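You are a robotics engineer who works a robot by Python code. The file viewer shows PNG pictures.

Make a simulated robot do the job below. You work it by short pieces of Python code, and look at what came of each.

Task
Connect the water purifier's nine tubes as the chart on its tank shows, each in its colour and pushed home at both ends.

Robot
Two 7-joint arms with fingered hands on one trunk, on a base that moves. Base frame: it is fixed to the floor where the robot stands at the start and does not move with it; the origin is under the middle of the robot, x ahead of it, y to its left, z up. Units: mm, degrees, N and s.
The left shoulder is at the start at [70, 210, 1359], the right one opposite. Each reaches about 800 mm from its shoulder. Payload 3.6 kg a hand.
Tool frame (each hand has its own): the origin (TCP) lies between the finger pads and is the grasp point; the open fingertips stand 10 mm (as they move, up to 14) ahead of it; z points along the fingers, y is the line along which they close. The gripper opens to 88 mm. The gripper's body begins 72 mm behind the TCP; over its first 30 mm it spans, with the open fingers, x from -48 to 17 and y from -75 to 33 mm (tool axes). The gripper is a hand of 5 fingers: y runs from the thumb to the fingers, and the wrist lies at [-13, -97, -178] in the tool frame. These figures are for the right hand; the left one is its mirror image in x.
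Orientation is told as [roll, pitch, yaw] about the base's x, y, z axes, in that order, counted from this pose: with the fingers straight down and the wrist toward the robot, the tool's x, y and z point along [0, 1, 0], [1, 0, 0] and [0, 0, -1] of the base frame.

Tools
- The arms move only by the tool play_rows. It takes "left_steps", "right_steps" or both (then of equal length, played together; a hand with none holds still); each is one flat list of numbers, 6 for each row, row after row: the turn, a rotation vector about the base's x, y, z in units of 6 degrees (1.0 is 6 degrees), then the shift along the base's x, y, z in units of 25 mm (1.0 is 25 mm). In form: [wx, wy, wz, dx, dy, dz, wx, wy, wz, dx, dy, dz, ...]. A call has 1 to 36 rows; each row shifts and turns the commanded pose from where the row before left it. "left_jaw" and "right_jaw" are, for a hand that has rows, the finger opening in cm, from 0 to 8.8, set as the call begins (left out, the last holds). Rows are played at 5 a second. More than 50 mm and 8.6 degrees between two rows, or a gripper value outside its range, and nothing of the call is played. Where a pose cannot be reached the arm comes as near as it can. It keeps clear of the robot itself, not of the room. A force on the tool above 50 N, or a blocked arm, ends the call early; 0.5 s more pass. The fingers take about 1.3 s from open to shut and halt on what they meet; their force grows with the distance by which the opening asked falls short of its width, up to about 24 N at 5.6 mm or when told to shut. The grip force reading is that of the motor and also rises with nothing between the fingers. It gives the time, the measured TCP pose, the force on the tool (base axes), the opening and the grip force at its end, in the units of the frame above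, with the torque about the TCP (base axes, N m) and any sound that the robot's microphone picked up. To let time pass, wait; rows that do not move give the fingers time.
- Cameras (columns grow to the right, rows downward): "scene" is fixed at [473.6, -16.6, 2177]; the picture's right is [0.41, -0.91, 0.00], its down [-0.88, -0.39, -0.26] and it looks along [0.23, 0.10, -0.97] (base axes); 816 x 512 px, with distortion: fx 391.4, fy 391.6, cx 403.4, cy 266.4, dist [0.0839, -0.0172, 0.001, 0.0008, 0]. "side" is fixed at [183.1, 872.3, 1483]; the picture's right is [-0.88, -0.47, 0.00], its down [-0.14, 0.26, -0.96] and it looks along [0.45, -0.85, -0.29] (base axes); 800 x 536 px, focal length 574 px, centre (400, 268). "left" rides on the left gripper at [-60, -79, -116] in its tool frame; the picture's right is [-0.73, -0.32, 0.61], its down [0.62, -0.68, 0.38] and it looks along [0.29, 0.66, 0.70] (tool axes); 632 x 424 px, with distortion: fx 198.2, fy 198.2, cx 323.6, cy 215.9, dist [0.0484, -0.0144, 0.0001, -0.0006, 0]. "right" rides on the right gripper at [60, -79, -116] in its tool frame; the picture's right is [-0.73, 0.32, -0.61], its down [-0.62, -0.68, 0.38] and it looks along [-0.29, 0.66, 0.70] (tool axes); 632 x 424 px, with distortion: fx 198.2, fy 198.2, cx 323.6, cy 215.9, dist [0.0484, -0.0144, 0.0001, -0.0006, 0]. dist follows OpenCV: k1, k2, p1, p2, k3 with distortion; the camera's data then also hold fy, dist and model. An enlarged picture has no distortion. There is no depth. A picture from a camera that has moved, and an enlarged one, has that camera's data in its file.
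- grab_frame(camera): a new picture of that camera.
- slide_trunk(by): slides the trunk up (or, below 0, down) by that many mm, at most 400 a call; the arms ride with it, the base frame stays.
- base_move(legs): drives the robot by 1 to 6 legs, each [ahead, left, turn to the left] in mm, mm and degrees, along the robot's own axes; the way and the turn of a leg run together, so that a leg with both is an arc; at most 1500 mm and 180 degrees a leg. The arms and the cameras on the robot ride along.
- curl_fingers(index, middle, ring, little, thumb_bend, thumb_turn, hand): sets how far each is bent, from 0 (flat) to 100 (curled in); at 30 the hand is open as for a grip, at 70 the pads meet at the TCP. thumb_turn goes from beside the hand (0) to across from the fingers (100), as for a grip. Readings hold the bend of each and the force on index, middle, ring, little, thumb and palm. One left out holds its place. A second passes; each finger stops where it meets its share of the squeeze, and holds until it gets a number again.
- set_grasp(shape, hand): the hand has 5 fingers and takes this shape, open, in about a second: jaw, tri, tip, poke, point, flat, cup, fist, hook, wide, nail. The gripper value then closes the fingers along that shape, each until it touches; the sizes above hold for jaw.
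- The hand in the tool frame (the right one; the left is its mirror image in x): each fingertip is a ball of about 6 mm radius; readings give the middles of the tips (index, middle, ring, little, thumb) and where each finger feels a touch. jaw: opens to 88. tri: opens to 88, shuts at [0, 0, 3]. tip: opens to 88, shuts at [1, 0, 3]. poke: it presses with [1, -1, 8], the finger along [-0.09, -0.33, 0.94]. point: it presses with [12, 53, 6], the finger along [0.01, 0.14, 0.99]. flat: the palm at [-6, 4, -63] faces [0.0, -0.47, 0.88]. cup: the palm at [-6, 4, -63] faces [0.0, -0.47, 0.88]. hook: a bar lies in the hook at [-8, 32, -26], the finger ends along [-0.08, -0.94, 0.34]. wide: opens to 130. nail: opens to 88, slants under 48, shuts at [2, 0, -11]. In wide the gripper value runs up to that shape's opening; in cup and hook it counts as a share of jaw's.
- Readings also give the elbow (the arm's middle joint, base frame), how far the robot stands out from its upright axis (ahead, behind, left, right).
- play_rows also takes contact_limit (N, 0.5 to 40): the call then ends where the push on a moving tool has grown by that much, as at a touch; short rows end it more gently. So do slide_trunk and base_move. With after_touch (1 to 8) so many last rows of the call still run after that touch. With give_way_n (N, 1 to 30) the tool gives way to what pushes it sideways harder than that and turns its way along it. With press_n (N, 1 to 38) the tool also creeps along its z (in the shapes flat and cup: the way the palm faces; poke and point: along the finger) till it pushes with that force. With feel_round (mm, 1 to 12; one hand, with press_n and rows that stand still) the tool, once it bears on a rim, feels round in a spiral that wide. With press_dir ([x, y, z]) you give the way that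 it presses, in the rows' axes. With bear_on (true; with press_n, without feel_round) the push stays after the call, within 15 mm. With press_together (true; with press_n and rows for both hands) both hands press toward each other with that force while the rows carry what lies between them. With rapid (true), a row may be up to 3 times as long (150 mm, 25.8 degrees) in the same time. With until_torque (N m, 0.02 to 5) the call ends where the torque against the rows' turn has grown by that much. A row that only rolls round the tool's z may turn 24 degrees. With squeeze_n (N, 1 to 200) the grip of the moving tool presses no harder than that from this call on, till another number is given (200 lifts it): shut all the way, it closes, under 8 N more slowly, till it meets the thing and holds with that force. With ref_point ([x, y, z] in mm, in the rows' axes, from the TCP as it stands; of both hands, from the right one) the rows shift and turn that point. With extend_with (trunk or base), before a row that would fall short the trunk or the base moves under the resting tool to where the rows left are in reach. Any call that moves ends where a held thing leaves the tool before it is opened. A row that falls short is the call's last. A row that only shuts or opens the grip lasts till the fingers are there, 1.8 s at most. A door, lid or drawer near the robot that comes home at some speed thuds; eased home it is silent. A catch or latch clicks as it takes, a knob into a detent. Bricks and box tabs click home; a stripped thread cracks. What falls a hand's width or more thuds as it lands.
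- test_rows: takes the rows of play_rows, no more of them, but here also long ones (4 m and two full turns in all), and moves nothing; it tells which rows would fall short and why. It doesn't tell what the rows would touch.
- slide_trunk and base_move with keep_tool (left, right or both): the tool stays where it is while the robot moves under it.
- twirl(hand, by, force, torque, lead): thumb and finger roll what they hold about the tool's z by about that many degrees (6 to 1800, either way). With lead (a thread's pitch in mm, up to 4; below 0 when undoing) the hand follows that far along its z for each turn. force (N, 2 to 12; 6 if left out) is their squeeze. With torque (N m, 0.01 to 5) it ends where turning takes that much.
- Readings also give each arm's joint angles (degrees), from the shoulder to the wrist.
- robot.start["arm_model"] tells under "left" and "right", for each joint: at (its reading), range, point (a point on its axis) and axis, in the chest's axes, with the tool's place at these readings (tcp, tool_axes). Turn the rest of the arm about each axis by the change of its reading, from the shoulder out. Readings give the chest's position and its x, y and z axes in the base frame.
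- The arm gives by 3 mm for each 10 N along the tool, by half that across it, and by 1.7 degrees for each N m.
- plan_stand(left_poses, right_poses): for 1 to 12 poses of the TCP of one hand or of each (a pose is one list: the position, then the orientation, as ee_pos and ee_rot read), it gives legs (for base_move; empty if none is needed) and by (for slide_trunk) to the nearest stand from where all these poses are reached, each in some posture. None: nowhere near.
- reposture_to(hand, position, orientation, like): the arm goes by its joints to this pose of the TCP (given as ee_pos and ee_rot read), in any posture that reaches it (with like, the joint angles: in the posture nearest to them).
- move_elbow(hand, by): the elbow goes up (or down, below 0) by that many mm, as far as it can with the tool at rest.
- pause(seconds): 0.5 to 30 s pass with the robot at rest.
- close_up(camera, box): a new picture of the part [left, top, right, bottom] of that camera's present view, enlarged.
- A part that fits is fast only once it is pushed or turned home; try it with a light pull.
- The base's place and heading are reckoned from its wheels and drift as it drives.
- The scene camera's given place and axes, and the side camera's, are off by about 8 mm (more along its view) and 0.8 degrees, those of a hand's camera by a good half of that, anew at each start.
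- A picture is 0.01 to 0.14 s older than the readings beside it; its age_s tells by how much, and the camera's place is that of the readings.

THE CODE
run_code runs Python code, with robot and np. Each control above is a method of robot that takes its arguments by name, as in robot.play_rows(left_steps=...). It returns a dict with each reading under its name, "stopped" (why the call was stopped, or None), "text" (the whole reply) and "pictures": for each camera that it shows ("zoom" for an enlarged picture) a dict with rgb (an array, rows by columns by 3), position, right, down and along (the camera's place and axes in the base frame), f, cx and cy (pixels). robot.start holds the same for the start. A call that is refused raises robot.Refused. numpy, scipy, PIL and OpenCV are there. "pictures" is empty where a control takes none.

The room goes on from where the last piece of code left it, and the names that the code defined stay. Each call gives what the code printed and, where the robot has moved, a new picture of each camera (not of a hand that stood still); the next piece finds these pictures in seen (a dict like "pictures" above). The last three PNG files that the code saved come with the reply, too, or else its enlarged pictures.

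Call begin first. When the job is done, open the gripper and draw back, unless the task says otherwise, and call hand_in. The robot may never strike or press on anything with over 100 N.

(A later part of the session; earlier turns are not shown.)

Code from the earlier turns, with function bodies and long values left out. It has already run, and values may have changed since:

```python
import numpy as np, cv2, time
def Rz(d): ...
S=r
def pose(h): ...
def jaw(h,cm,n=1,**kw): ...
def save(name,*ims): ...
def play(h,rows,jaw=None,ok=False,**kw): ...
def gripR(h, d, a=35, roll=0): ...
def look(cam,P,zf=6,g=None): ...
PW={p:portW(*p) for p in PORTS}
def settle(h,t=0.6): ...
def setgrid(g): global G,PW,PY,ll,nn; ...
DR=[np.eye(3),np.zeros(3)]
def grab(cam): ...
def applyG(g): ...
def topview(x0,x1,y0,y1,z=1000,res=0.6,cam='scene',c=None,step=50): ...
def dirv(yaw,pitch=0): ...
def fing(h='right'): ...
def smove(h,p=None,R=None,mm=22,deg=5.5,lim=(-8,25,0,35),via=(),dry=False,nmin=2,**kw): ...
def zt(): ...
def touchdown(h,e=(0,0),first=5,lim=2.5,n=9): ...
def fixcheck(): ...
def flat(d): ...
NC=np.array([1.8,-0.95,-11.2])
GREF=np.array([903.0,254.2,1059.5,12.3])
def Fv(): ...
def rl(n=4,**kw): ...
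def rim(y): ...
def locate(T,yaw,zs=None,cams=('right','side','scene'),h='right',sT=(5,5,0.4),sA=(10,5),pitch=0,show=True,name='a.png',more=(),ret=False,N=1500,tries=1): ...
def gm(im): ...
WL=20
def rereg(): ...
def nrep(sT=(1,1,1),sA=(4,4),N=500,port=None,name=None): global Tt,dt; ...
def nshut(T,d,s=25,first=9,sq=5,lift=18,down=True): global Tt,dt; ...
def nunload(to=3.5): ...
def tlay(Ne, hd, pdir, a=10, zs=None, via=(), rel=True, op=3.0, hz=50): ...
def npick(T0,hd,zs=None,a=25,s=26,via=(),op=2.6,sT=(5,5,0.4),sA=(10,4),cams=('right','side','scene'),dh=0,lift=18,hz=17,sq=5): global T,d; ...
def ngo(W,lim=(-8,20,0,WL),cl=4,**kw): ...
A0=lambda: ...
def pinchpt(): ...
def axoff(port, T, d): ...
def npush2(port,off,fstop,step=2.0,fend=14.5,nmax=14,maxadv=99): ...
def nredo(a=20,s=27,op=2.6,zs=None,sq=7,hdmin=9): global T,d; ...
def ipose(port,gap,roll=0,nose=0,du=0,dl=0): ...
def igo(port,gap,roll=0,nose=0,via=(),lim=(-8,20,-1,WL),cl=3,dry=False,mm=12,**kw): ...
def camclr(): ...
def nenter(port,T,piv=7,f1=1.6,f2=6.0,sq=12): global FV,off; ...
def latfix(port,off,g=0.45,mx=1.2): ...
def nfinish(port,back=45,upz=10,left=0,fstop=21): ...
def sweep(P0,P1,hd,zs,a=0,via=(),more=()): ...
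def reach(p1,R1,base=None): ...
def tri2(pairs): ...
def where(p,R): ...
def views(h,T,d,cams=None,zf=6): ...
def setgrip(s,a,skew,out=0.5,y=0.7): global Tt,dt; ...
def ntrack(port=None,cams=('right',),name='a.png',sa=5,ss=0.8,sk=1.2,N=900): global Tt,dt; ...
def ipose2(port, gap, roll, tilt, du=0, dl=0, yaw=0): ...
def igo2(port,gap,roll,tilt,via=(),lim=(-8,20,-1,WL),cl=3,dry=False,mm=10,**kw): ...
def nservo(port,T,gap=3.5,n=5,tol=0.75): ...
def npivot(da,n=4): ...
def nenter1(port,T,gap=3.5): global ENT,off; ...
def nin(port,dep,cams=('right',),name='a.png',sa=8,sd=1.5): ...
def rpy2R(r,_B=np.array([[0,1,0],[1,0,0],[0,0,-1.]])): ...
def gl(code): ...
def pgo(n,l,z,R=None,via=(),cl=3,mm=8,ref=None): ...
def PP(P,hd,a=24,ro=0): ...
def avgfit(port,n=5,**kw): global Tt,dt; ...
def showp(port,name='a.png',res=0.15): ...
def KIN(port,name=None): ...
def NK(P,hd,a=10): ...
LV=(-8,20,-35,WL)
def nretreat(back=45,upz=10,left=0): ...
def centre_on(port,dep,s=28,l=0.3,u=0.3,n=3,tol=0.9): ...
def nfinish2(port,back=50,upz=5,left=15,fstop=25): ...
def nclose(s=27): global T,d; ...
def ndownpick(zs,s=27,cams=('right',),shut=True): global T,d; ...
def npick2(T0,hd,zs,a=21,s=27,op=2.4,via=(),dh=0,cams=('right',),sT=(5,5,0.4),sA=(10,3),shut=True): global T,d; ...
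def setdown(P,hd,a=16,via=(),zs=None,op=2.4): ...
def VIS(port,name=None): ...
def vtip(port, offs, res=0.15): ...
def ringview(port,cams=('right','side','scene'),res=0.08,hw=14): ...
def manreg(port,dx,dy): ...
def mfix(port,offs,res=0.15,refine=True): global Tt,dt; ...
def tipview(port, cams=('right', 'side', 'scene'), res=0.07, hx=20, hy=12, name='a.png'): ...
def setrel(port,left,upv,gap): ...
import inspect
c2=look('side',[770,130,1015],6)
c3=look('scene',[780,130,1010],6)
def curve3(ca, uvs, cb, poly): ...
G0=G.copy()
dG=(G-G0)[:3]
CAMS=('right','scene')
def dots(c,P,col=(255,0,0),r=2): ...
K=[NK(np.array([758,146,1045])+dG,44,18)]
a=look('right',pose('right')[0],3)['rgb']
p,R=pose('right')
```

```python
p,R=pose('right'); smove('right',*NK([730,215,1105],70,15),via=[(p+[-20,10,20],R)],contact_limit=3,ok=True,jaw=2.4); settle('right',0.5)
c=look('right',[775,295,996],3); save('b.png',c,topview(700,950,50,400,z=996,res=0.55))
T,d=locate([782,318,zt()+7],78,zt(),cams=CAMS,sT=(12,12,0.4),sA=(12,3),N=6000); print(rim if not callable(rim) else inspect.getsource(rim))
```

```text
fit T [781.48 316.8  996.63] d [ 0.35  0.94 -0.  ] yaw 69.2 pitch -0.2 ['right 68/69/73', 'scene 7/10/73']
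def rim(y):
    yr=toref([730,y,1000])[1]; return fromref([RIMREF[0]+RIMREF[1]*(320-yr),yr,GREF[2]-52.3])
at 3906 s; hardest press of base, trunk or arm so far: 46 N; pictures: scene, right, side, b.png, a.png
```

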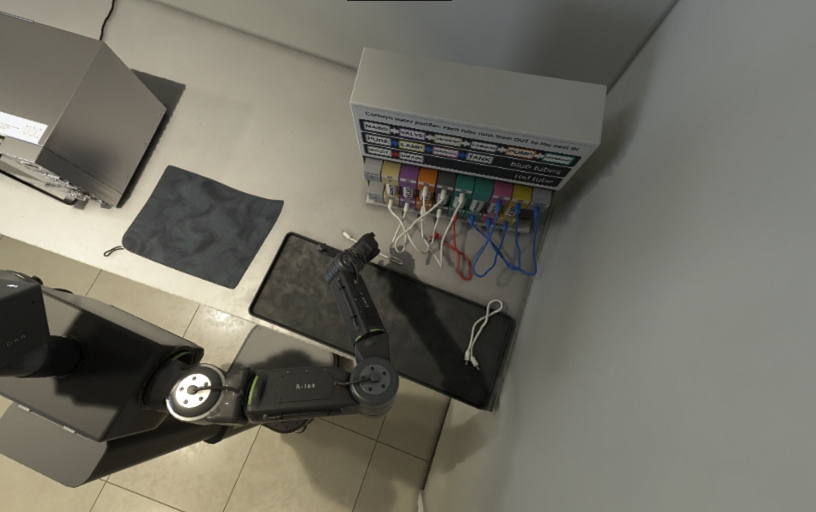

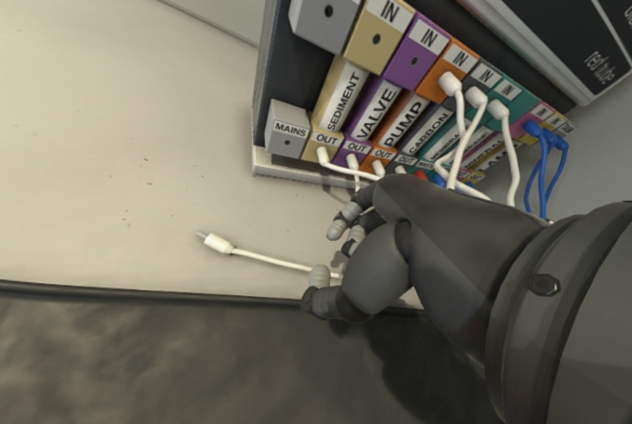

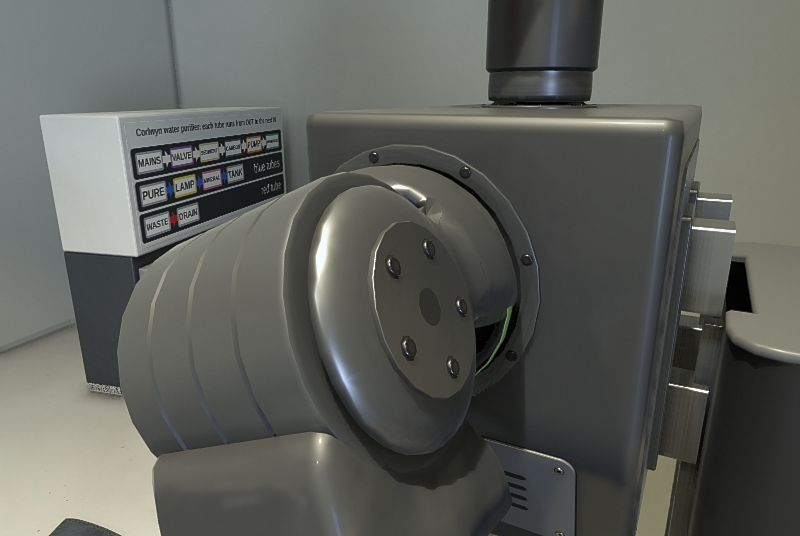

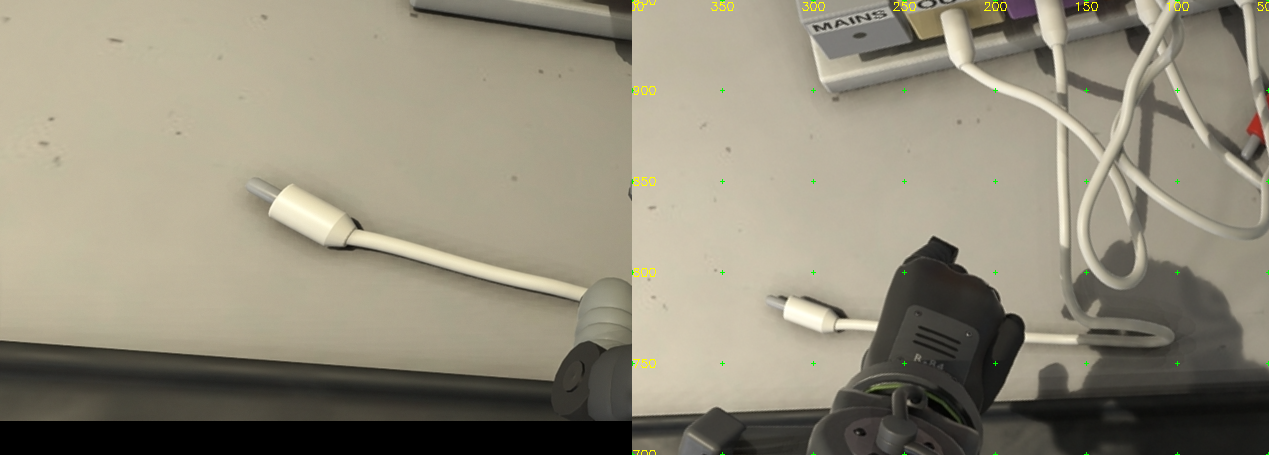

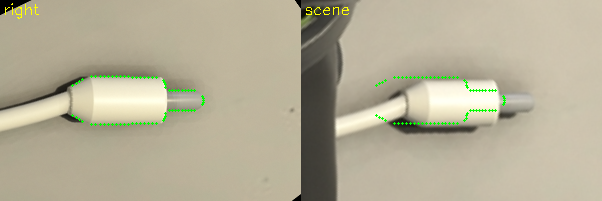

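```python
Gold=G0.copy()
cn=look('scene',[780,130,1010],6)
# undo the present (wrong) correction to get the plain calibrated camera, then compare with c3 taken before
Pcal=DR[0].T@(cn['position']-DR[1]); 
g_now=grab('scene'); 
import itertools
cs_old=c3; 
az=lambda v: np.degrees(np.arctan2(v[1],v[0]))
print(GREF, Pcal, c3['position'], c2['position'])
sn=look('side',[770,130,1015],6); Scal=DR[0].T@(sn['position']-DR[1])
dth=az(c2['position']-c3['position'])-az(Scal-Pcal); R_=Rz(dth); t_=c3['position']-R_@Pcal
print(dth,t_,c2['position']-(R_@Scal+t_))
G0=np.r_[R_.T@(Gold[:3]-t_),Gold[3]-dth,50,130]; print(G0)
applyG(G.copy()); fixcheck()
T,d=locate(T,69,zt(),cams=CAMS,sT=(3,3,0.4),sA=(5,3),N=2000)
```

```text
[ 903.   254.2 1059.5   12.3] [ 478.04  -23.75 2167.97] [ 470.42  -28.94 2168.04] [ 184.67  862.41 1480.26]
-0.5547537844846175 [-7.37 -0.57  0.08] [ 0.  0. -0.]
[ 906.57  258.92 1059.19   12.31   50.    130.  ]
scene 4 holes off (left,up) 0.03 0.61
fit T [781.77 316.95 996.25] d [ 0.37  0.93 -0.03] yaw 68.1 pitch -1.9 ['right 62/71/73', 'scene 46/61/71']
at 3906 s; hardest press of base, trunk or arm so far: 46 N; pictures: a.png
```

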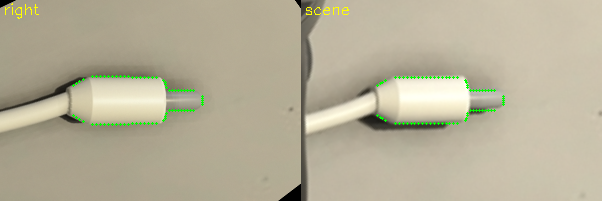

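```python
npick2(T,68.5,zt(),a=19,s=27,op=2.2,sT=(2,2,0.4),sA=(4,2))
```

```text
off target by 3.3 mm 0.5 deg [ 1.03 -2.99  1.03]
fit T [781.87 317.64 996.63] d [ 0.36  0.93 -0.  ] yaw 69.1 pitch -0.1 ['right 54/57/77']
fit T [781.34 316.74 996.72] d [ 0.35  0.94 -0.  ] yaw 69.3 pitch -0.0 ['right 51/57/77']
  >> stopped in row 8 (right hand): the force on the tool changed by as much as was asked; the commanded pose now lies on the row's line, as far along as the tool got
NC [ 0.1  -0.63 -0.46] [0.1, 0.0, 0.0, 0.0, 0.7, 0.0] [[-0.9, -13.6, -5.1]]
fit T [781.86 317.19 996.89] d [0.35 0.94 0.  ] yaw 69.4 pitch 0.3 ['right 58/63/77']
s 28.160581633318657 side -0.05877642080967445
  NC-C [-0.46 -1.06 -0.5 ] touch [[-0.9, -13.6, -5.1]] [0.1, 0.0, 0.0, 0.0, 0.7, 0.0]
  tips [[3.6, 8.7, -10.7], [-7.4, -2.2, -48.3], [1.7, -12.0, -12.5]] touch [[2.1, 6.7, -10.6], [1.7, -9.1, -10.4]] f [6.8, 0.0, 0.1, 0.0, 7.5, 0.0] open 10.0 grip 7.6 t 3918.6
  t3918.6 s 26.4 out 0.6 y 0.8 a 21.2 skew -0.7 | I [  3.6   8.7 -10.7] T [  1.7 -12.  -12.5] I 6.8 M 0.0 T 7.5 o 10.0
  tips [[3.6, 8.7, -10.7], [-7.4, -2.2, -48.3], [2.4, -13.3, -11.8]] touch [[2.3, 6.4, -11.1], [1.0, -8.9, -11.1]] f [5.6, 0.0, 0.1, 0.0, 6.6, 0.0] open 10.0 grip 6.4 t 3920.0
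  tips [[3.6, 8.7, -10.7], [-7.4, -2.2, -48.3], [1.9, -13.3, -11.3]] touch [[3.3, 4.9, -11.1], [2.6, -9.4, -10.9]] f [4.2, 0.0, 0.0, 0.0, 4.3, 0.0] open 9.4 grip 5.3 t 3921.1
  t3921.1 s 24.1 out -0.1 y 1.7 a 16.0 skew -4.1 | I [  3.6   8.7 -10.7] T [  1.9 -13.3 -11.3] I 4.2 M 0.0 T 4.3 o 9.4
at 3921 s; hardest press of base, trunk or arm so far: 46 N; pictures: scene, right, side, b.png, a.png
```

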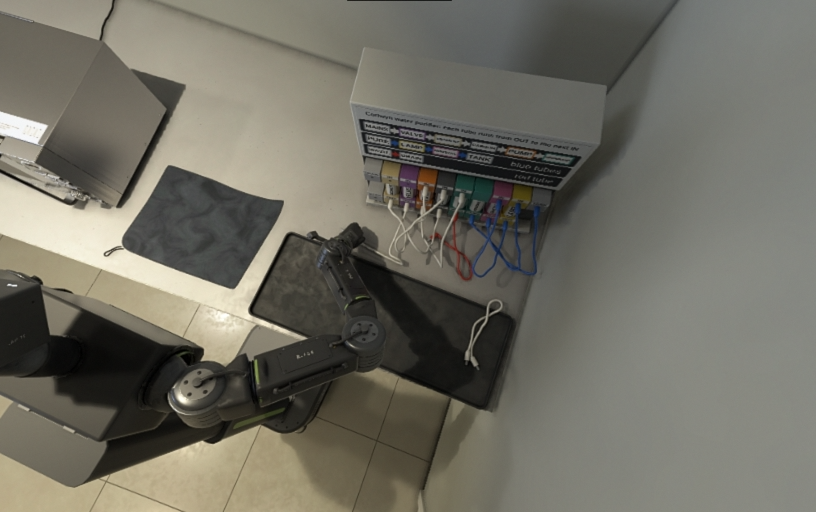

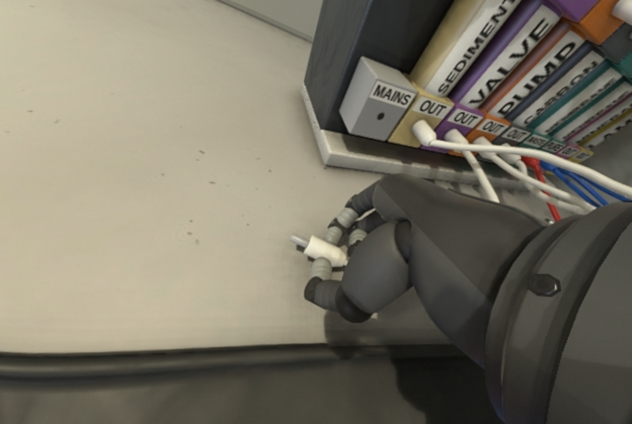

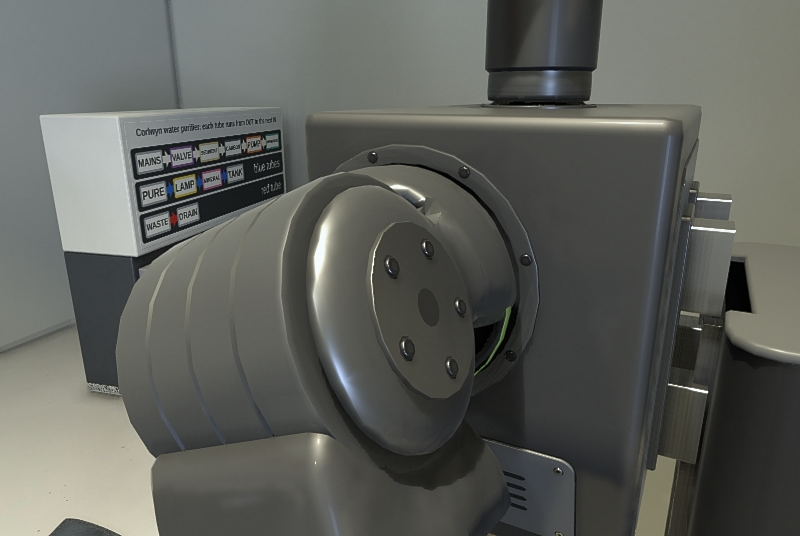

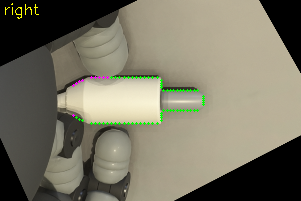

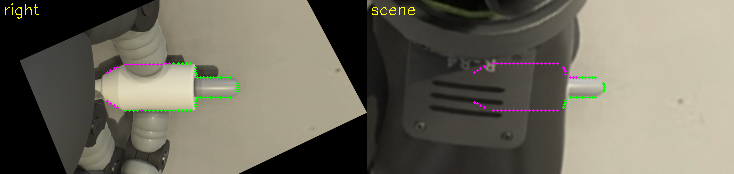

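```python
O=pinchpt(); print(O)
touchdown('right',(3,0),first=12,lim=2.0,n=10); O=pinchpt(); print(O,O[2]-zt())
jaw('right',2.2,4); p,R=pose('right'); smove('right',p+[0,0,13],mm=8,contact_limit=3,ok=True); settle('right',0.5)
T,d=locate(O*[1,1,0]+dirv(69)*25+[0,0,zt()+7],69,zt(),cams=('right',),sT=(4,4,0.4),sA=(6,2),N=3000)
```

```text
[ 772.49  294.73 1011.89]
  >> stopped in row 7 (right hand): the force on the tool changed by as much as was asked; the commanded pose now lies on the row's line, as far along as the tool got
[775.48 293.42 998.91] 9.166063888411713
fit T [783.67 317.87 996.73] d [0.32 0.95 0.  ] yaw 71.5 pitch 0.1 ['right 52/56/77']
at 3927 s; hardest press of base, trunk or arm so far: 46 N; pictures: scene, right, side, a.png
```

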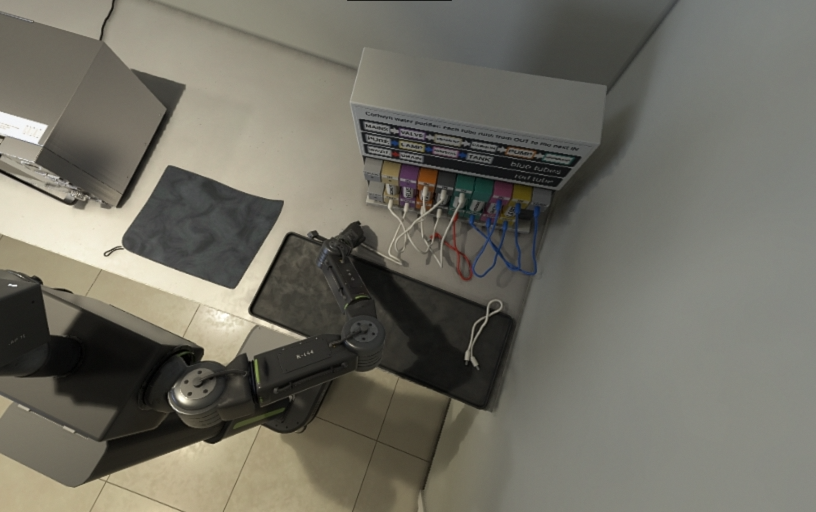

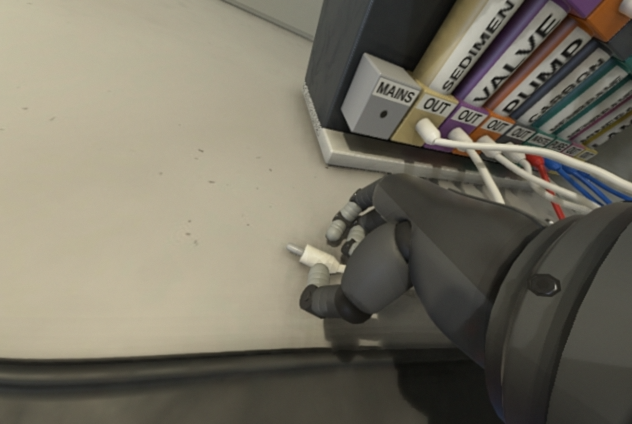

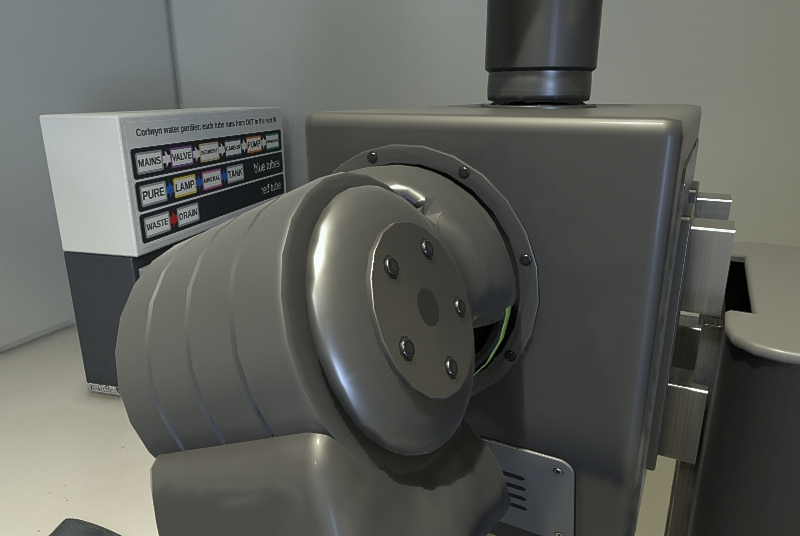

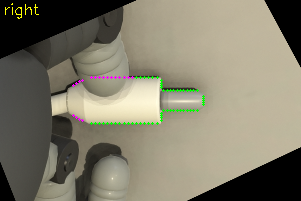

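```python
R=gripR('right',flat(d),21,0); smove('right',T-d*28-R@NC+[0,0,15],R,mm=8,contact_limit=3)
ndownpick(zt(),28,('right',),shut=False)
T,d=nshut(T,d,s=28,sq=12,lift=0,down=False)
play('right',[[0,0,0,0,0,6/25]]*3+[[0]*6]*2); fing(); T,d=nrep((1.5,1.5,1.5),(5,5),1200,name='a.png')
```

```text
fit T [782.44 317.51 996.46] d [ 0.33  0.94 -0.02] yaw 70.9 pitch -1.1 ['right 49/52/77']
  >> stopped in row 9 (right hand): the force on the tool changed by as much as was asked; the commanded pose now lies on the row's line, as far along as the tool got
NC [-1.62  1.13  0.5 ] [0.0, 0.0, 0.0, 0.0, 1.4, 0.1] [[-2.1, -14.6, -5.4]]
fit T [782.98 317.55 996.55] d [ 0.33  0.94 -0.02] yaw 70.9 pitch -1.0 ['right 62/63/77']
s 27.683810492779404 side -2.433035405608016
  NC-C [-2.19  1.1   0.46] touch [[-2.1, -14.6, -5.4]] [0.0, 0.0, 0.0, 0.0, 1.4, 0.1]
  tips [[2.8, 9.4, -10.7], [-7.7, -2.1, -48.6], [2.0, -12.0, -13.1]] touch [[2.6, 6.8, -10.9], [2.4, -8.3, -11.9]] f [12.0, 0.1, 0.1, 0.0, 10.4, 0.0] open 10.1 grip 12.0 t 3933.0
  t3933.0 s 28.3 out -0.4 y -2.1 a 25.2 skew 0.6 | I [  2.8   9.4 -10.7] T [  2.  -12.  -13.1] I 12.0 M 0.1 T 10.4 o 10.1
  tips [[3.1, 9.2, -10.3], [-7.7, -2.1, -48.6], [1.9, -13.3, -11.6]] touch [[3.1, 5.3, -10.0], [2.9, -7.8, -12.2]] f [3.8, 0.0, 0.0, 0.1, 3.9, 0.1] open 9.2 grip 5.3 t 3934.3
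  t3934.3 s 27.7 out -1.0 y 1.0 a 17.8 skew -4.0 | I [  3.1   9.2 -10.3] T [  1.9 -13.3 -11.6] I 3.8 M 0.0 T 3.9 o 9.2
at 3934 s; hardest press of base, trunk or arm so far: 46 N; pictures: scene, right, side, b.png, a.png
```

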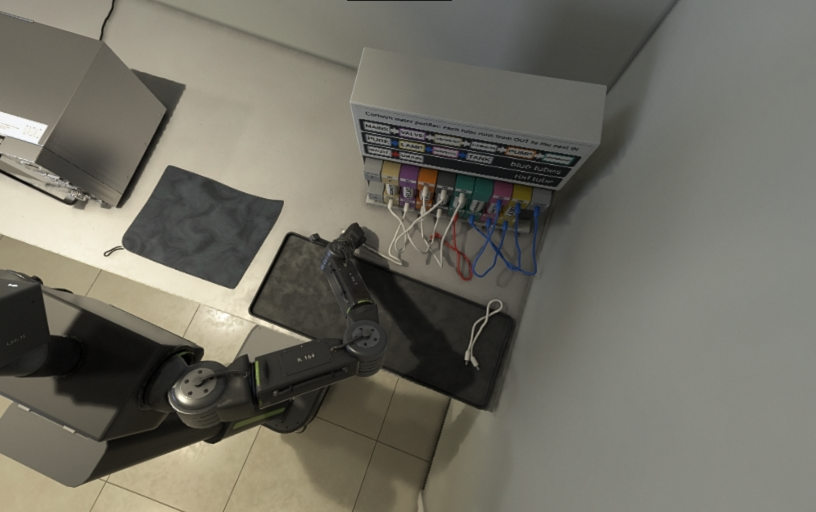

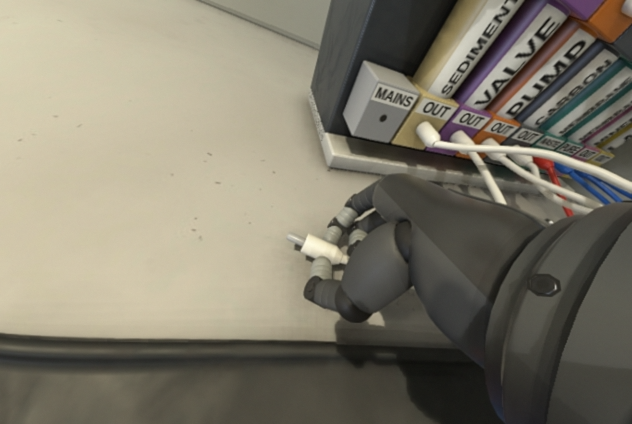

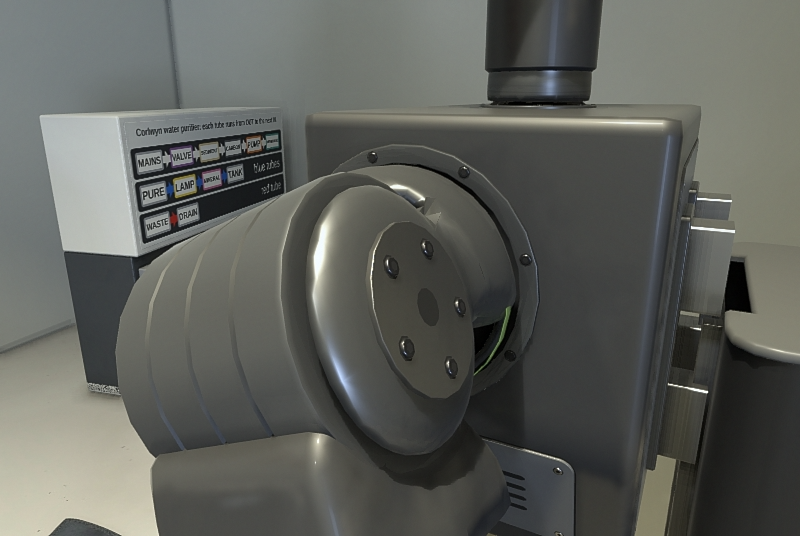

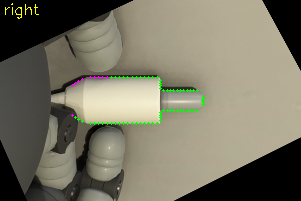

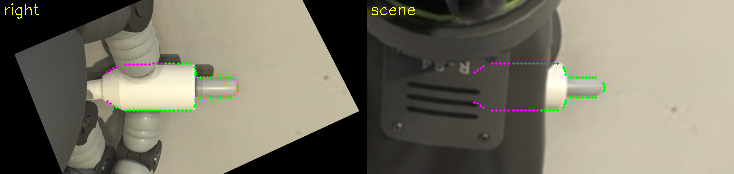

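```python
play('right',[[0]*6]*5,0,squeeze_n=11); fing(); T,d=nrep((1,1,1),(4,4),800,name='a.png')
port=('T',1); print(PW[port])
print(LV,WL)
for b in ([219,501,-1.3,1394],[224,520,0,1394],[224,545,0,1394],[224,545,0,1440]):
    print(b,reach(*ipose2(port,3,0,17),b),reach(*ipose2(port,-13,0,25),b))
```

```text
tips [[3.1, 9.2, -10.3], [-7.7, -2.1, -48.6], [1.9, -13.3, -11.6]] touch [[2.6, 4.7, -11.4], [3.0, -7.3, -12.3]] f [3.9, 0.1, 0.0, 0.1, 4.0, 0.0] open 9.2 grip 4.8 t 3935.3
  t3935.3 s 27.9 out -1.2 y 0.9 a 17.7 skew -4.0 | I [  3.1   9.2 -10.3] T [  1.9 -13.3 -11.6] I 3.9 M 0.1 T 4.0 o 9.2
[ 911.39  200.1  1190.14]
(-8, 20, -35, 20) 20
[219, 501, -1.3, 1394] mg 10 q [109, 25, -137, 70, 79, -69, 136] E [561, 172, 1466] mg 14 q [106, 27, -133, 72, 69, -67, 144] E [561, 164, 1452]
[224, 520, 0, 1394] mg 10 q [110, 30, -137, 74, 76, -69, 136] E [562, 173, 1467] mg 14 q [107, 32, -133, 75, 66, -67, 144] E [561, 165, 1452]
[224, 545, 0, 1394] mg 12 q [109, 33, -135, 73, 74, -69, 133] E [555, 183, 1462] mg 15 q [106, 35, -131, 74, 65, -66, 141] E [553, 175, 1447]
[224, 545, 0, 1440] mg 13 q [101, 34, -131, 71, 69, -68, 135] E [561, 183, 1474] mg 16 q [98, 35, -127, 71, 59, -65, 143] E [559, 176, 1459]
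at 3935 s; hardest press of base, trunk or arm so far: 46 N; pictures: scene, side, a.png
```

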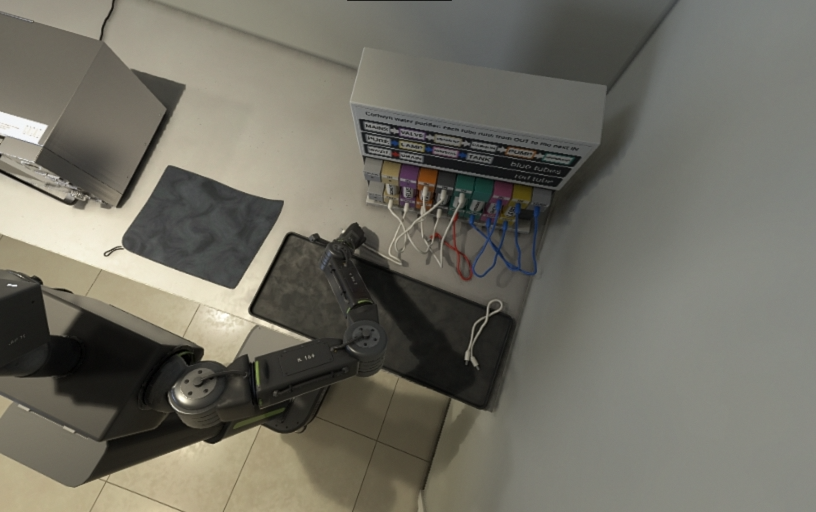

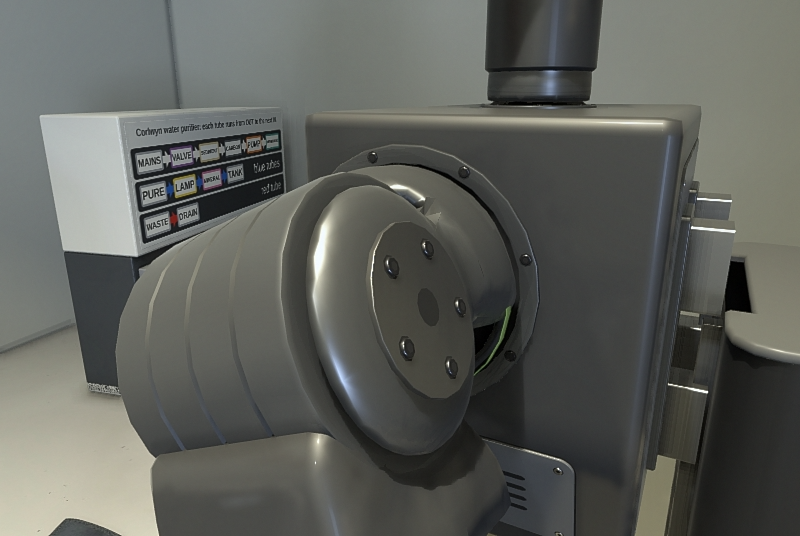

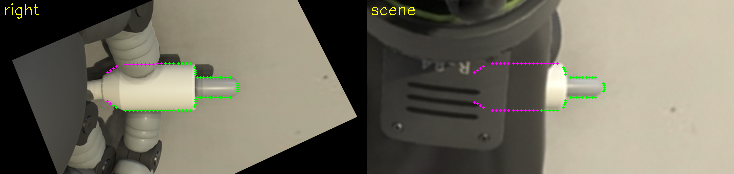

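```python
for ro in (-10,0,10): print(ro,where(*ipose2(port,-13,ro,25)))
K=[PP([770,310,1050],70,19),PP([745,325,1105],60,19),PP([760,290,1160],40,19)]
smove('right',*K[-1],via=K[:-1],mm=12,deg=4,contact_limit=3,ok=True,lim=LV); settle('right',0.5); fing(); print(Fv())
T,d=nrep((1.5,1.5,1.5),(6,5),1200,name='a.png')
```

```text
-10 cam clr -15 col -1.09 up 237 | wrist clr 40 col -1.48 up 250 | base clr 27 col -0.44 up 206 | thumb clr 15 col 0.23 up 153
0 cam clr -15 col -0.68 up 253 | wrist clr 40 col -1.03 up 270 | base clr 27 col -0.16 up 218 | thumb clr 15 col 0.32 up 159
10 cam clr -15 col -0.23 up 266 | wrist clr 40 col -0.51 up 286 | base clr 27 col 0.16 up 226 | thumb clr 15 col 0.44 up 165
  tips [[3.3, 9.7, -10.9], [-7.2, -1.7, -48.0], [1.7, -13.2, -11.5]] touch [[2.6, 5.9, -11.5], [1.9, -8.4, -11.2]] f [4.7, 0.0, 0.1, 0.1, 4.7, 0.1] open 8.8 grip 4.8 t 3943.2
[-0.57 -0.32 -0.42]
  t3943.2 s 28.9 out 0.8 y 1.1 a 19.5 skew -0.7 | I [  3.3   9.7 -10.9] T [  1.7 -13.2 -11.5] I 4.7 M 0.0 T 4.7 o 8.8
at 3943 s; hardest press of base, trunk or arm so far: 46 N; pictures: scene, right, side, a.png
```

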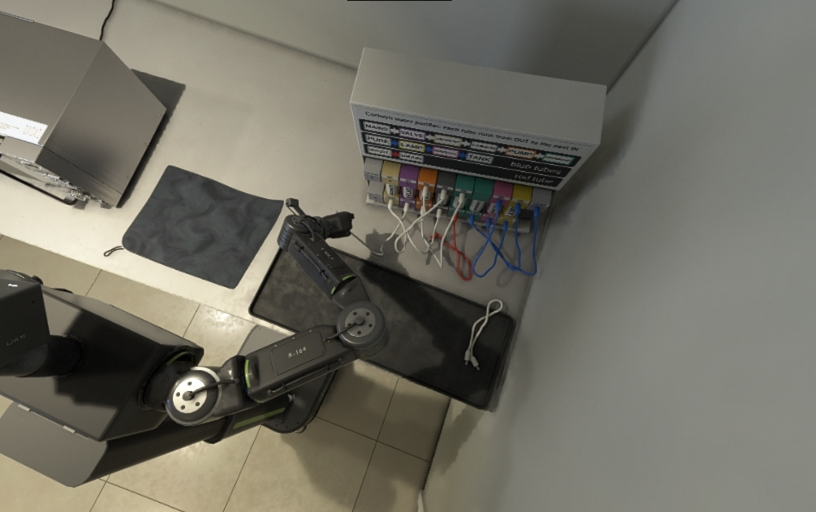

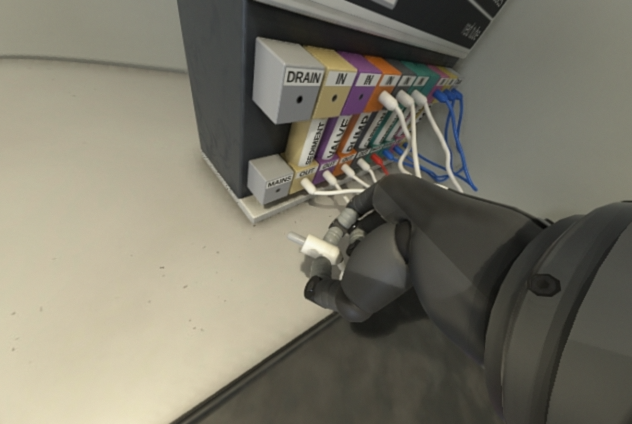

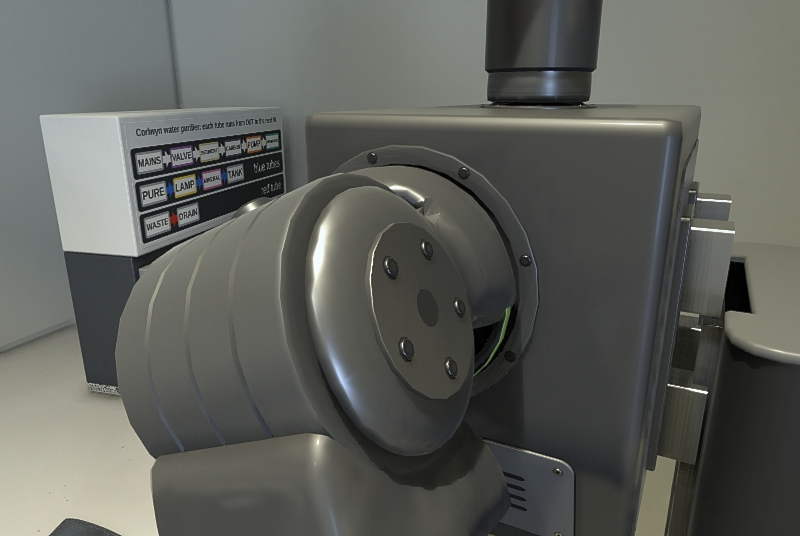

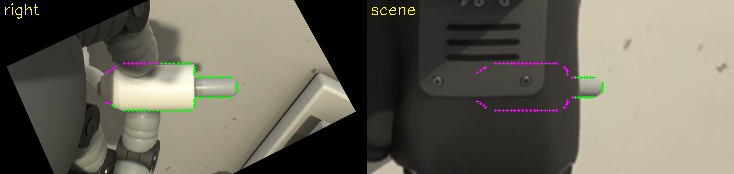

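```python
for ro in (-15,-10,0):
  for gap,ti in ((3,19),(-13,25)):
    p,R=ipose2(port,gap,ro,ti); print(ro,gap,ti,where(p,R)[:34],reach(p,R))
```

```text
-15 3 19 cam clr -7 col -1.30 up 231 | wris mg 5 q [107, 23, -138, 76, 63, -76, 144] E [569, 182, 1462]
-15 -13 25 cam clr -9 col -1.30 up 229 | wris mg 8 q [106, 22, -139, 75, 58, -73, 150] E [571, 183, 1456]
-10 3 19 cam clr -7 col -1.12 up 241 | wris mg 8 q [109, 24, -139, 76, 68, -72, 143] E [566, 177, 1470]
-10 -13 25 cam clr -9 col -1.12 up 239 | wris mg 10 q [106, 25, -136, 75, 60, -71, 147] E [567, 171, 1455]
0 3 19 cam clr -7 col -0.70 up 257 | wris mg 13 q [108, 29, -134, 75, 72, -68, 137] E [556, 154, 1465]
0 -13 25 cam clr -9 col -0.70 up 256 | wris mg 14 q [105, 30, -130, 75, 65, -67, 142] E [557, 149, 1450]
at 3943 s; hardest press of base, trunk or arm so far: 46 N; pictures: none, as the robot has not moved
```

```python
igo2(port,35,0,20,via=[PP([800,225,1185],20,20)],lim=(-8,20,-1,WL)); fing(); print(Fv())
rereg(); T,d=nrep((1.5,1.5,1.5),(6,5),1200,name='b.png',port=port)
```

```text
cam clr 28 col -0.70 up 257 | wrist clr 82 col -0.94 up 282 | base clr 71 col -0.10 up 227 | thumb clr 63 col 0.33 up 166
  tips [[3.0, 9.2, -10.0], [-7.2, -1.7, -48.0], [4.0, -13.3, -12.3]] touch [[3.2, 4.6, -9.5], [3.5, -7.6, -11.7]] f [4.7, 0.0, 0.0, 0.0, 4.6, 0.0] open 8.8 grip 4.9 t 3949.9
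[-0.24  0.15 -0.41]
reloc [('T0', 0.98), ('B0', 0.97), ('T1', 0.97), ('T2', 0.94)] change [-0.17 -1.02 -0.85 -0.24] rms 0.07
reloc [('T0', 0.98), ('B0', 0.97), ('T1', 0.98), ('T2', 0.92)] change [ 0.02 -0.03 -0.02 -0.01] rms 0.08
  t3949.9 s 29.1 out 1.3 y 2.1 a 19.6 skew 0.6 | I [  3.    9.2 -10. ] T [  4.  -13.3 -12.3] I 4.7 M 0.0 T 4.6 o 8.8
     gap 32.4 left 0.08 up 0.57 nose left -0.8 up 0.2
at 3950 s; hardest press of base, trunk or arm so far: 46 N; pictures: scene, right, side, b.png
```

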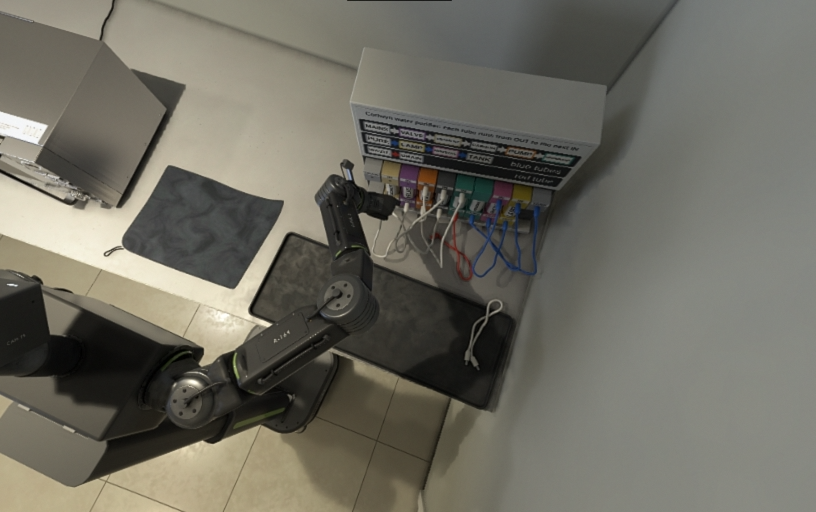

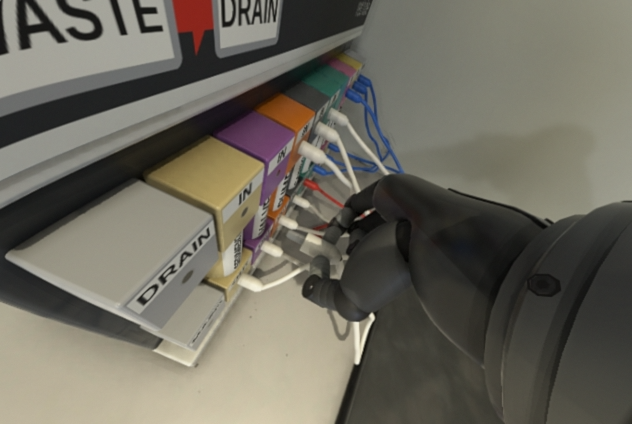

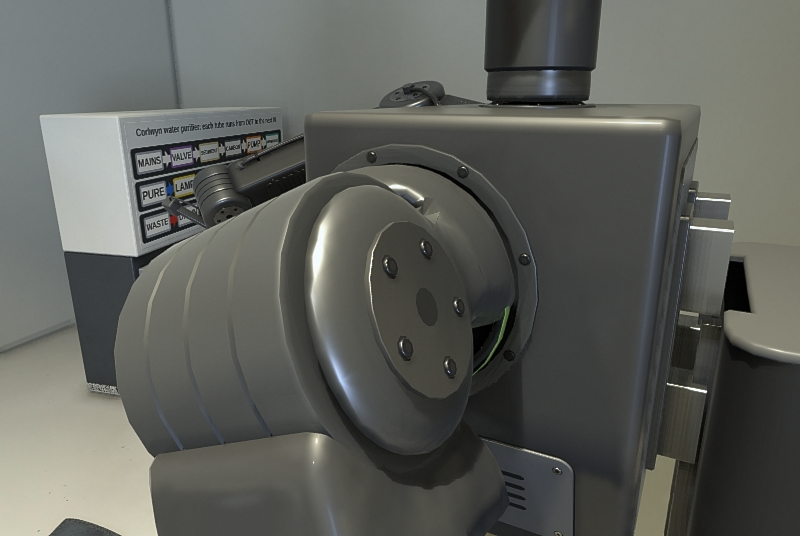

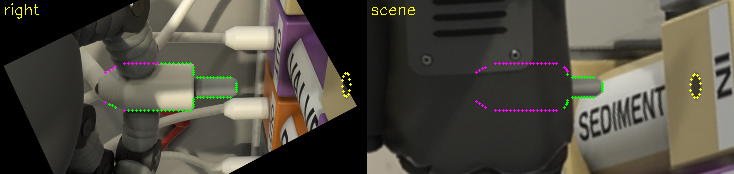

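```python
igo2(port,9,0,20,lim=(-8,20,-1,WL),mm=7); rl(); T,d=avgfit(port); tipview(port,cams=CAMS); fing()
```

```text
cam clr 5 col -0.72 up 258 | wrist clr 60 col -0.93 up 282 | base clr 47 col -0.09 up 228 | thumb clr 39 col 0.32 up 166
reloc [('T0', 0.97), ('T1', 0.96)] change [ 0.74  1.46 -0.06  0.01] rms 0.02
  spread [1.81 5.37 4.73] Tt [30.57 -2.68  0.01] a 21.3 skew -0.6 | gap 11.0 left 0.34 up -0.81 nose left 0.9 up -1.0
  right: 1 mm left -> (0.8, -12.5) px, 1 mm up -> (1.4, 8.2) px, 1 mm in -> (14.1, 0.0) px
  scene: 1 mm left -> (-0.9, -14.1) px, 1 mm up -> (6.1, -1.9) px, 1 mm in -> (12.8, 0.0) px
  tips [[3.0, 9.2, -10.0], [-7.2, -1.7, -48.0], [1.7, -12.2, -11.3]] touch [[3.2, 4.3, -9.4], [1.6, -8.4, -10.5]] f [4.4, 0.0, 0.0, 0.0, 4.3, 0.0] open 8.6 grip 5.0 t 3952.9
at 3953 s; hardest press of base, trunk or arm so far: 46 N; pictures: scene, right, side, a.png
```

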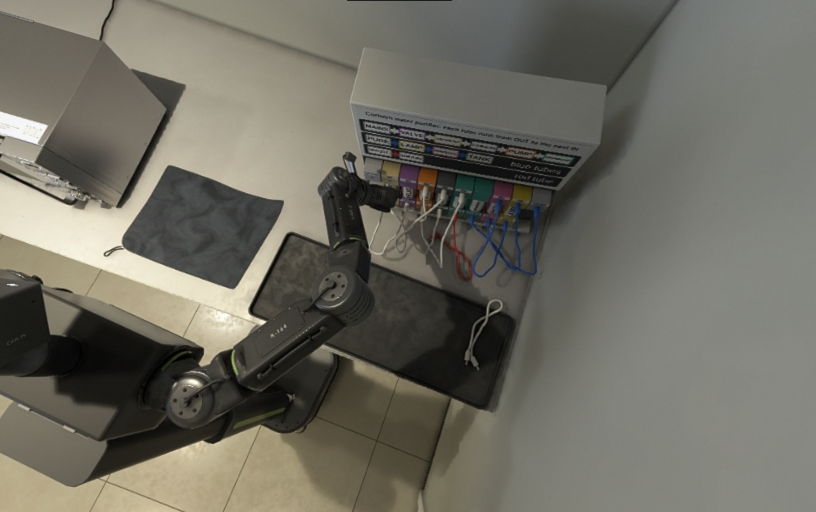

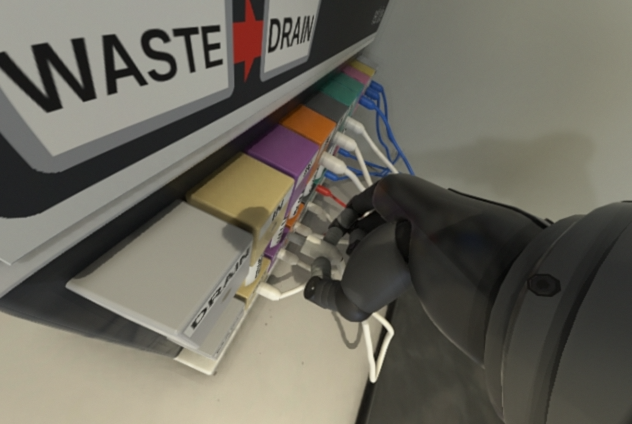

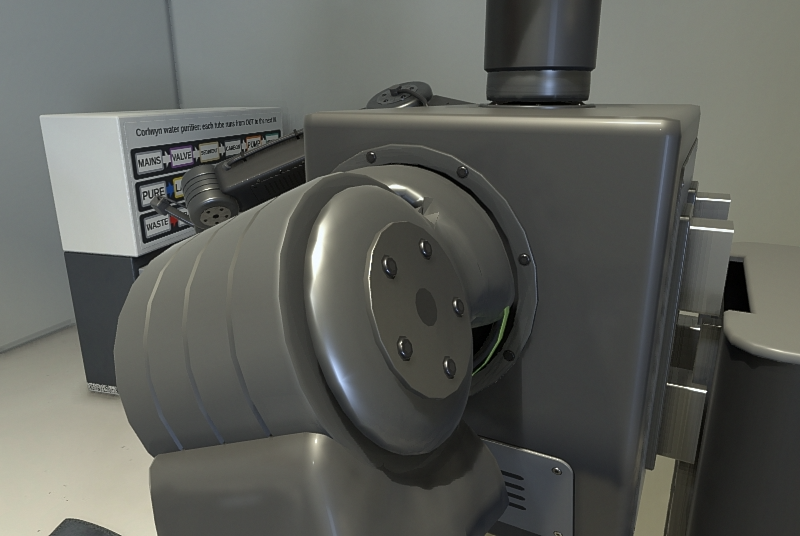

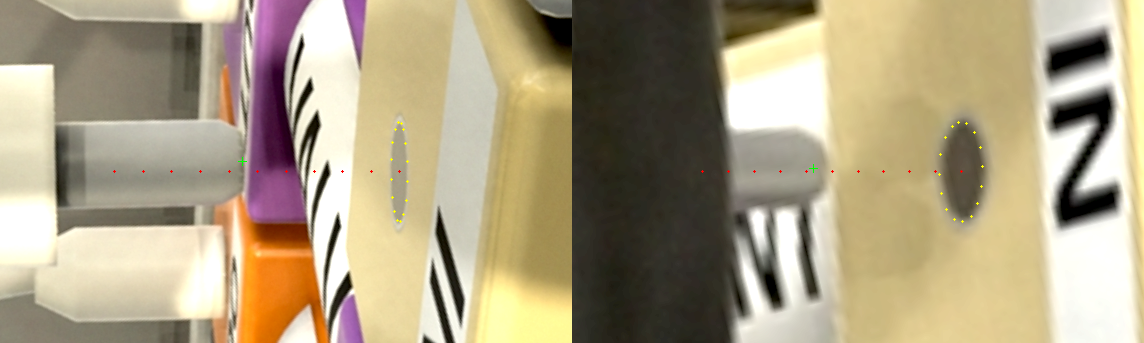

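```python
TRACK=KIN
T,d=KIN(port); nenter1(port,T,3.2); fing()
tipview(port,cams=CAMS)
```

```text
kin gap 11.0 left 0.34 up -0.81 I 4.4 M 0.0 T 4.3 o 8.6
  kin gap 3.5 left 1.04 up -0.21 I 4.2 M 0.0 T 4.4 o 8.6
  kin gap 3.2 left 0.56 up -0.11 I 4.5 M 0.0 T 4.6 o 8.7
  off [-0.58 -0.09] cur [-1.03  0.41] cam 28.3
  dep 1.3 (l-1.6 u1.9) [-0.11  0.22  0.06] I 4.6 M 0.0 T 4.6 o 8.7 cam 23.7
  dep 1.8 (l-0.6 u-0.1) [-0.16  0.07 -0.18] I 4.3 M 0.1 T 4.6 o 8.7 cam 23.2
  dep 1.9 (l-0.0 u-0.7) [-0.86 -0.38 -0.3 ] I 4.3 M 0.1 T 4.4 o 8.7 cam 22.8
  dep 3.8 (l-1.3 u1.3) [-1.99  0.19 -0.31] I 4.7 M 0.0 T 4.6 o 8.0 cam 20.9
  dep 3.9 (l0.2 u0.3) [-2.56  0.05 -0.05] I 9.1 M 0.0 T 8.6 o 8.5 cam 20.8
  tips [[3.0, 9.2, -10.0], [-6.8, -1.8, -48.7], [2.4, -12.2, -11.4]] touch [[3.5, 5.6, -10.8], [2.4, -8.0, -12.5]] f [9.3, 0.0, 0.0, 0.0, 9.0, 0.1] open 8.4 grip 11.2 t 3961.5
  right: 1 mm left -> (-0.1, -12.6) px, 1 mm up -> (-0.1, 8.1) px, 1 mm in -> (14.3, 0.0) px
  scene: 1 mm left -> (-0.9, -14.1) px, 1 mm up -> (6.1, -1.9) px, 1 mm in -> (12.8, 0.0) px
at 3962 s; hardest press of base, trunk or arm so far: 46 N; pictures: scene, right, side, a.png
```

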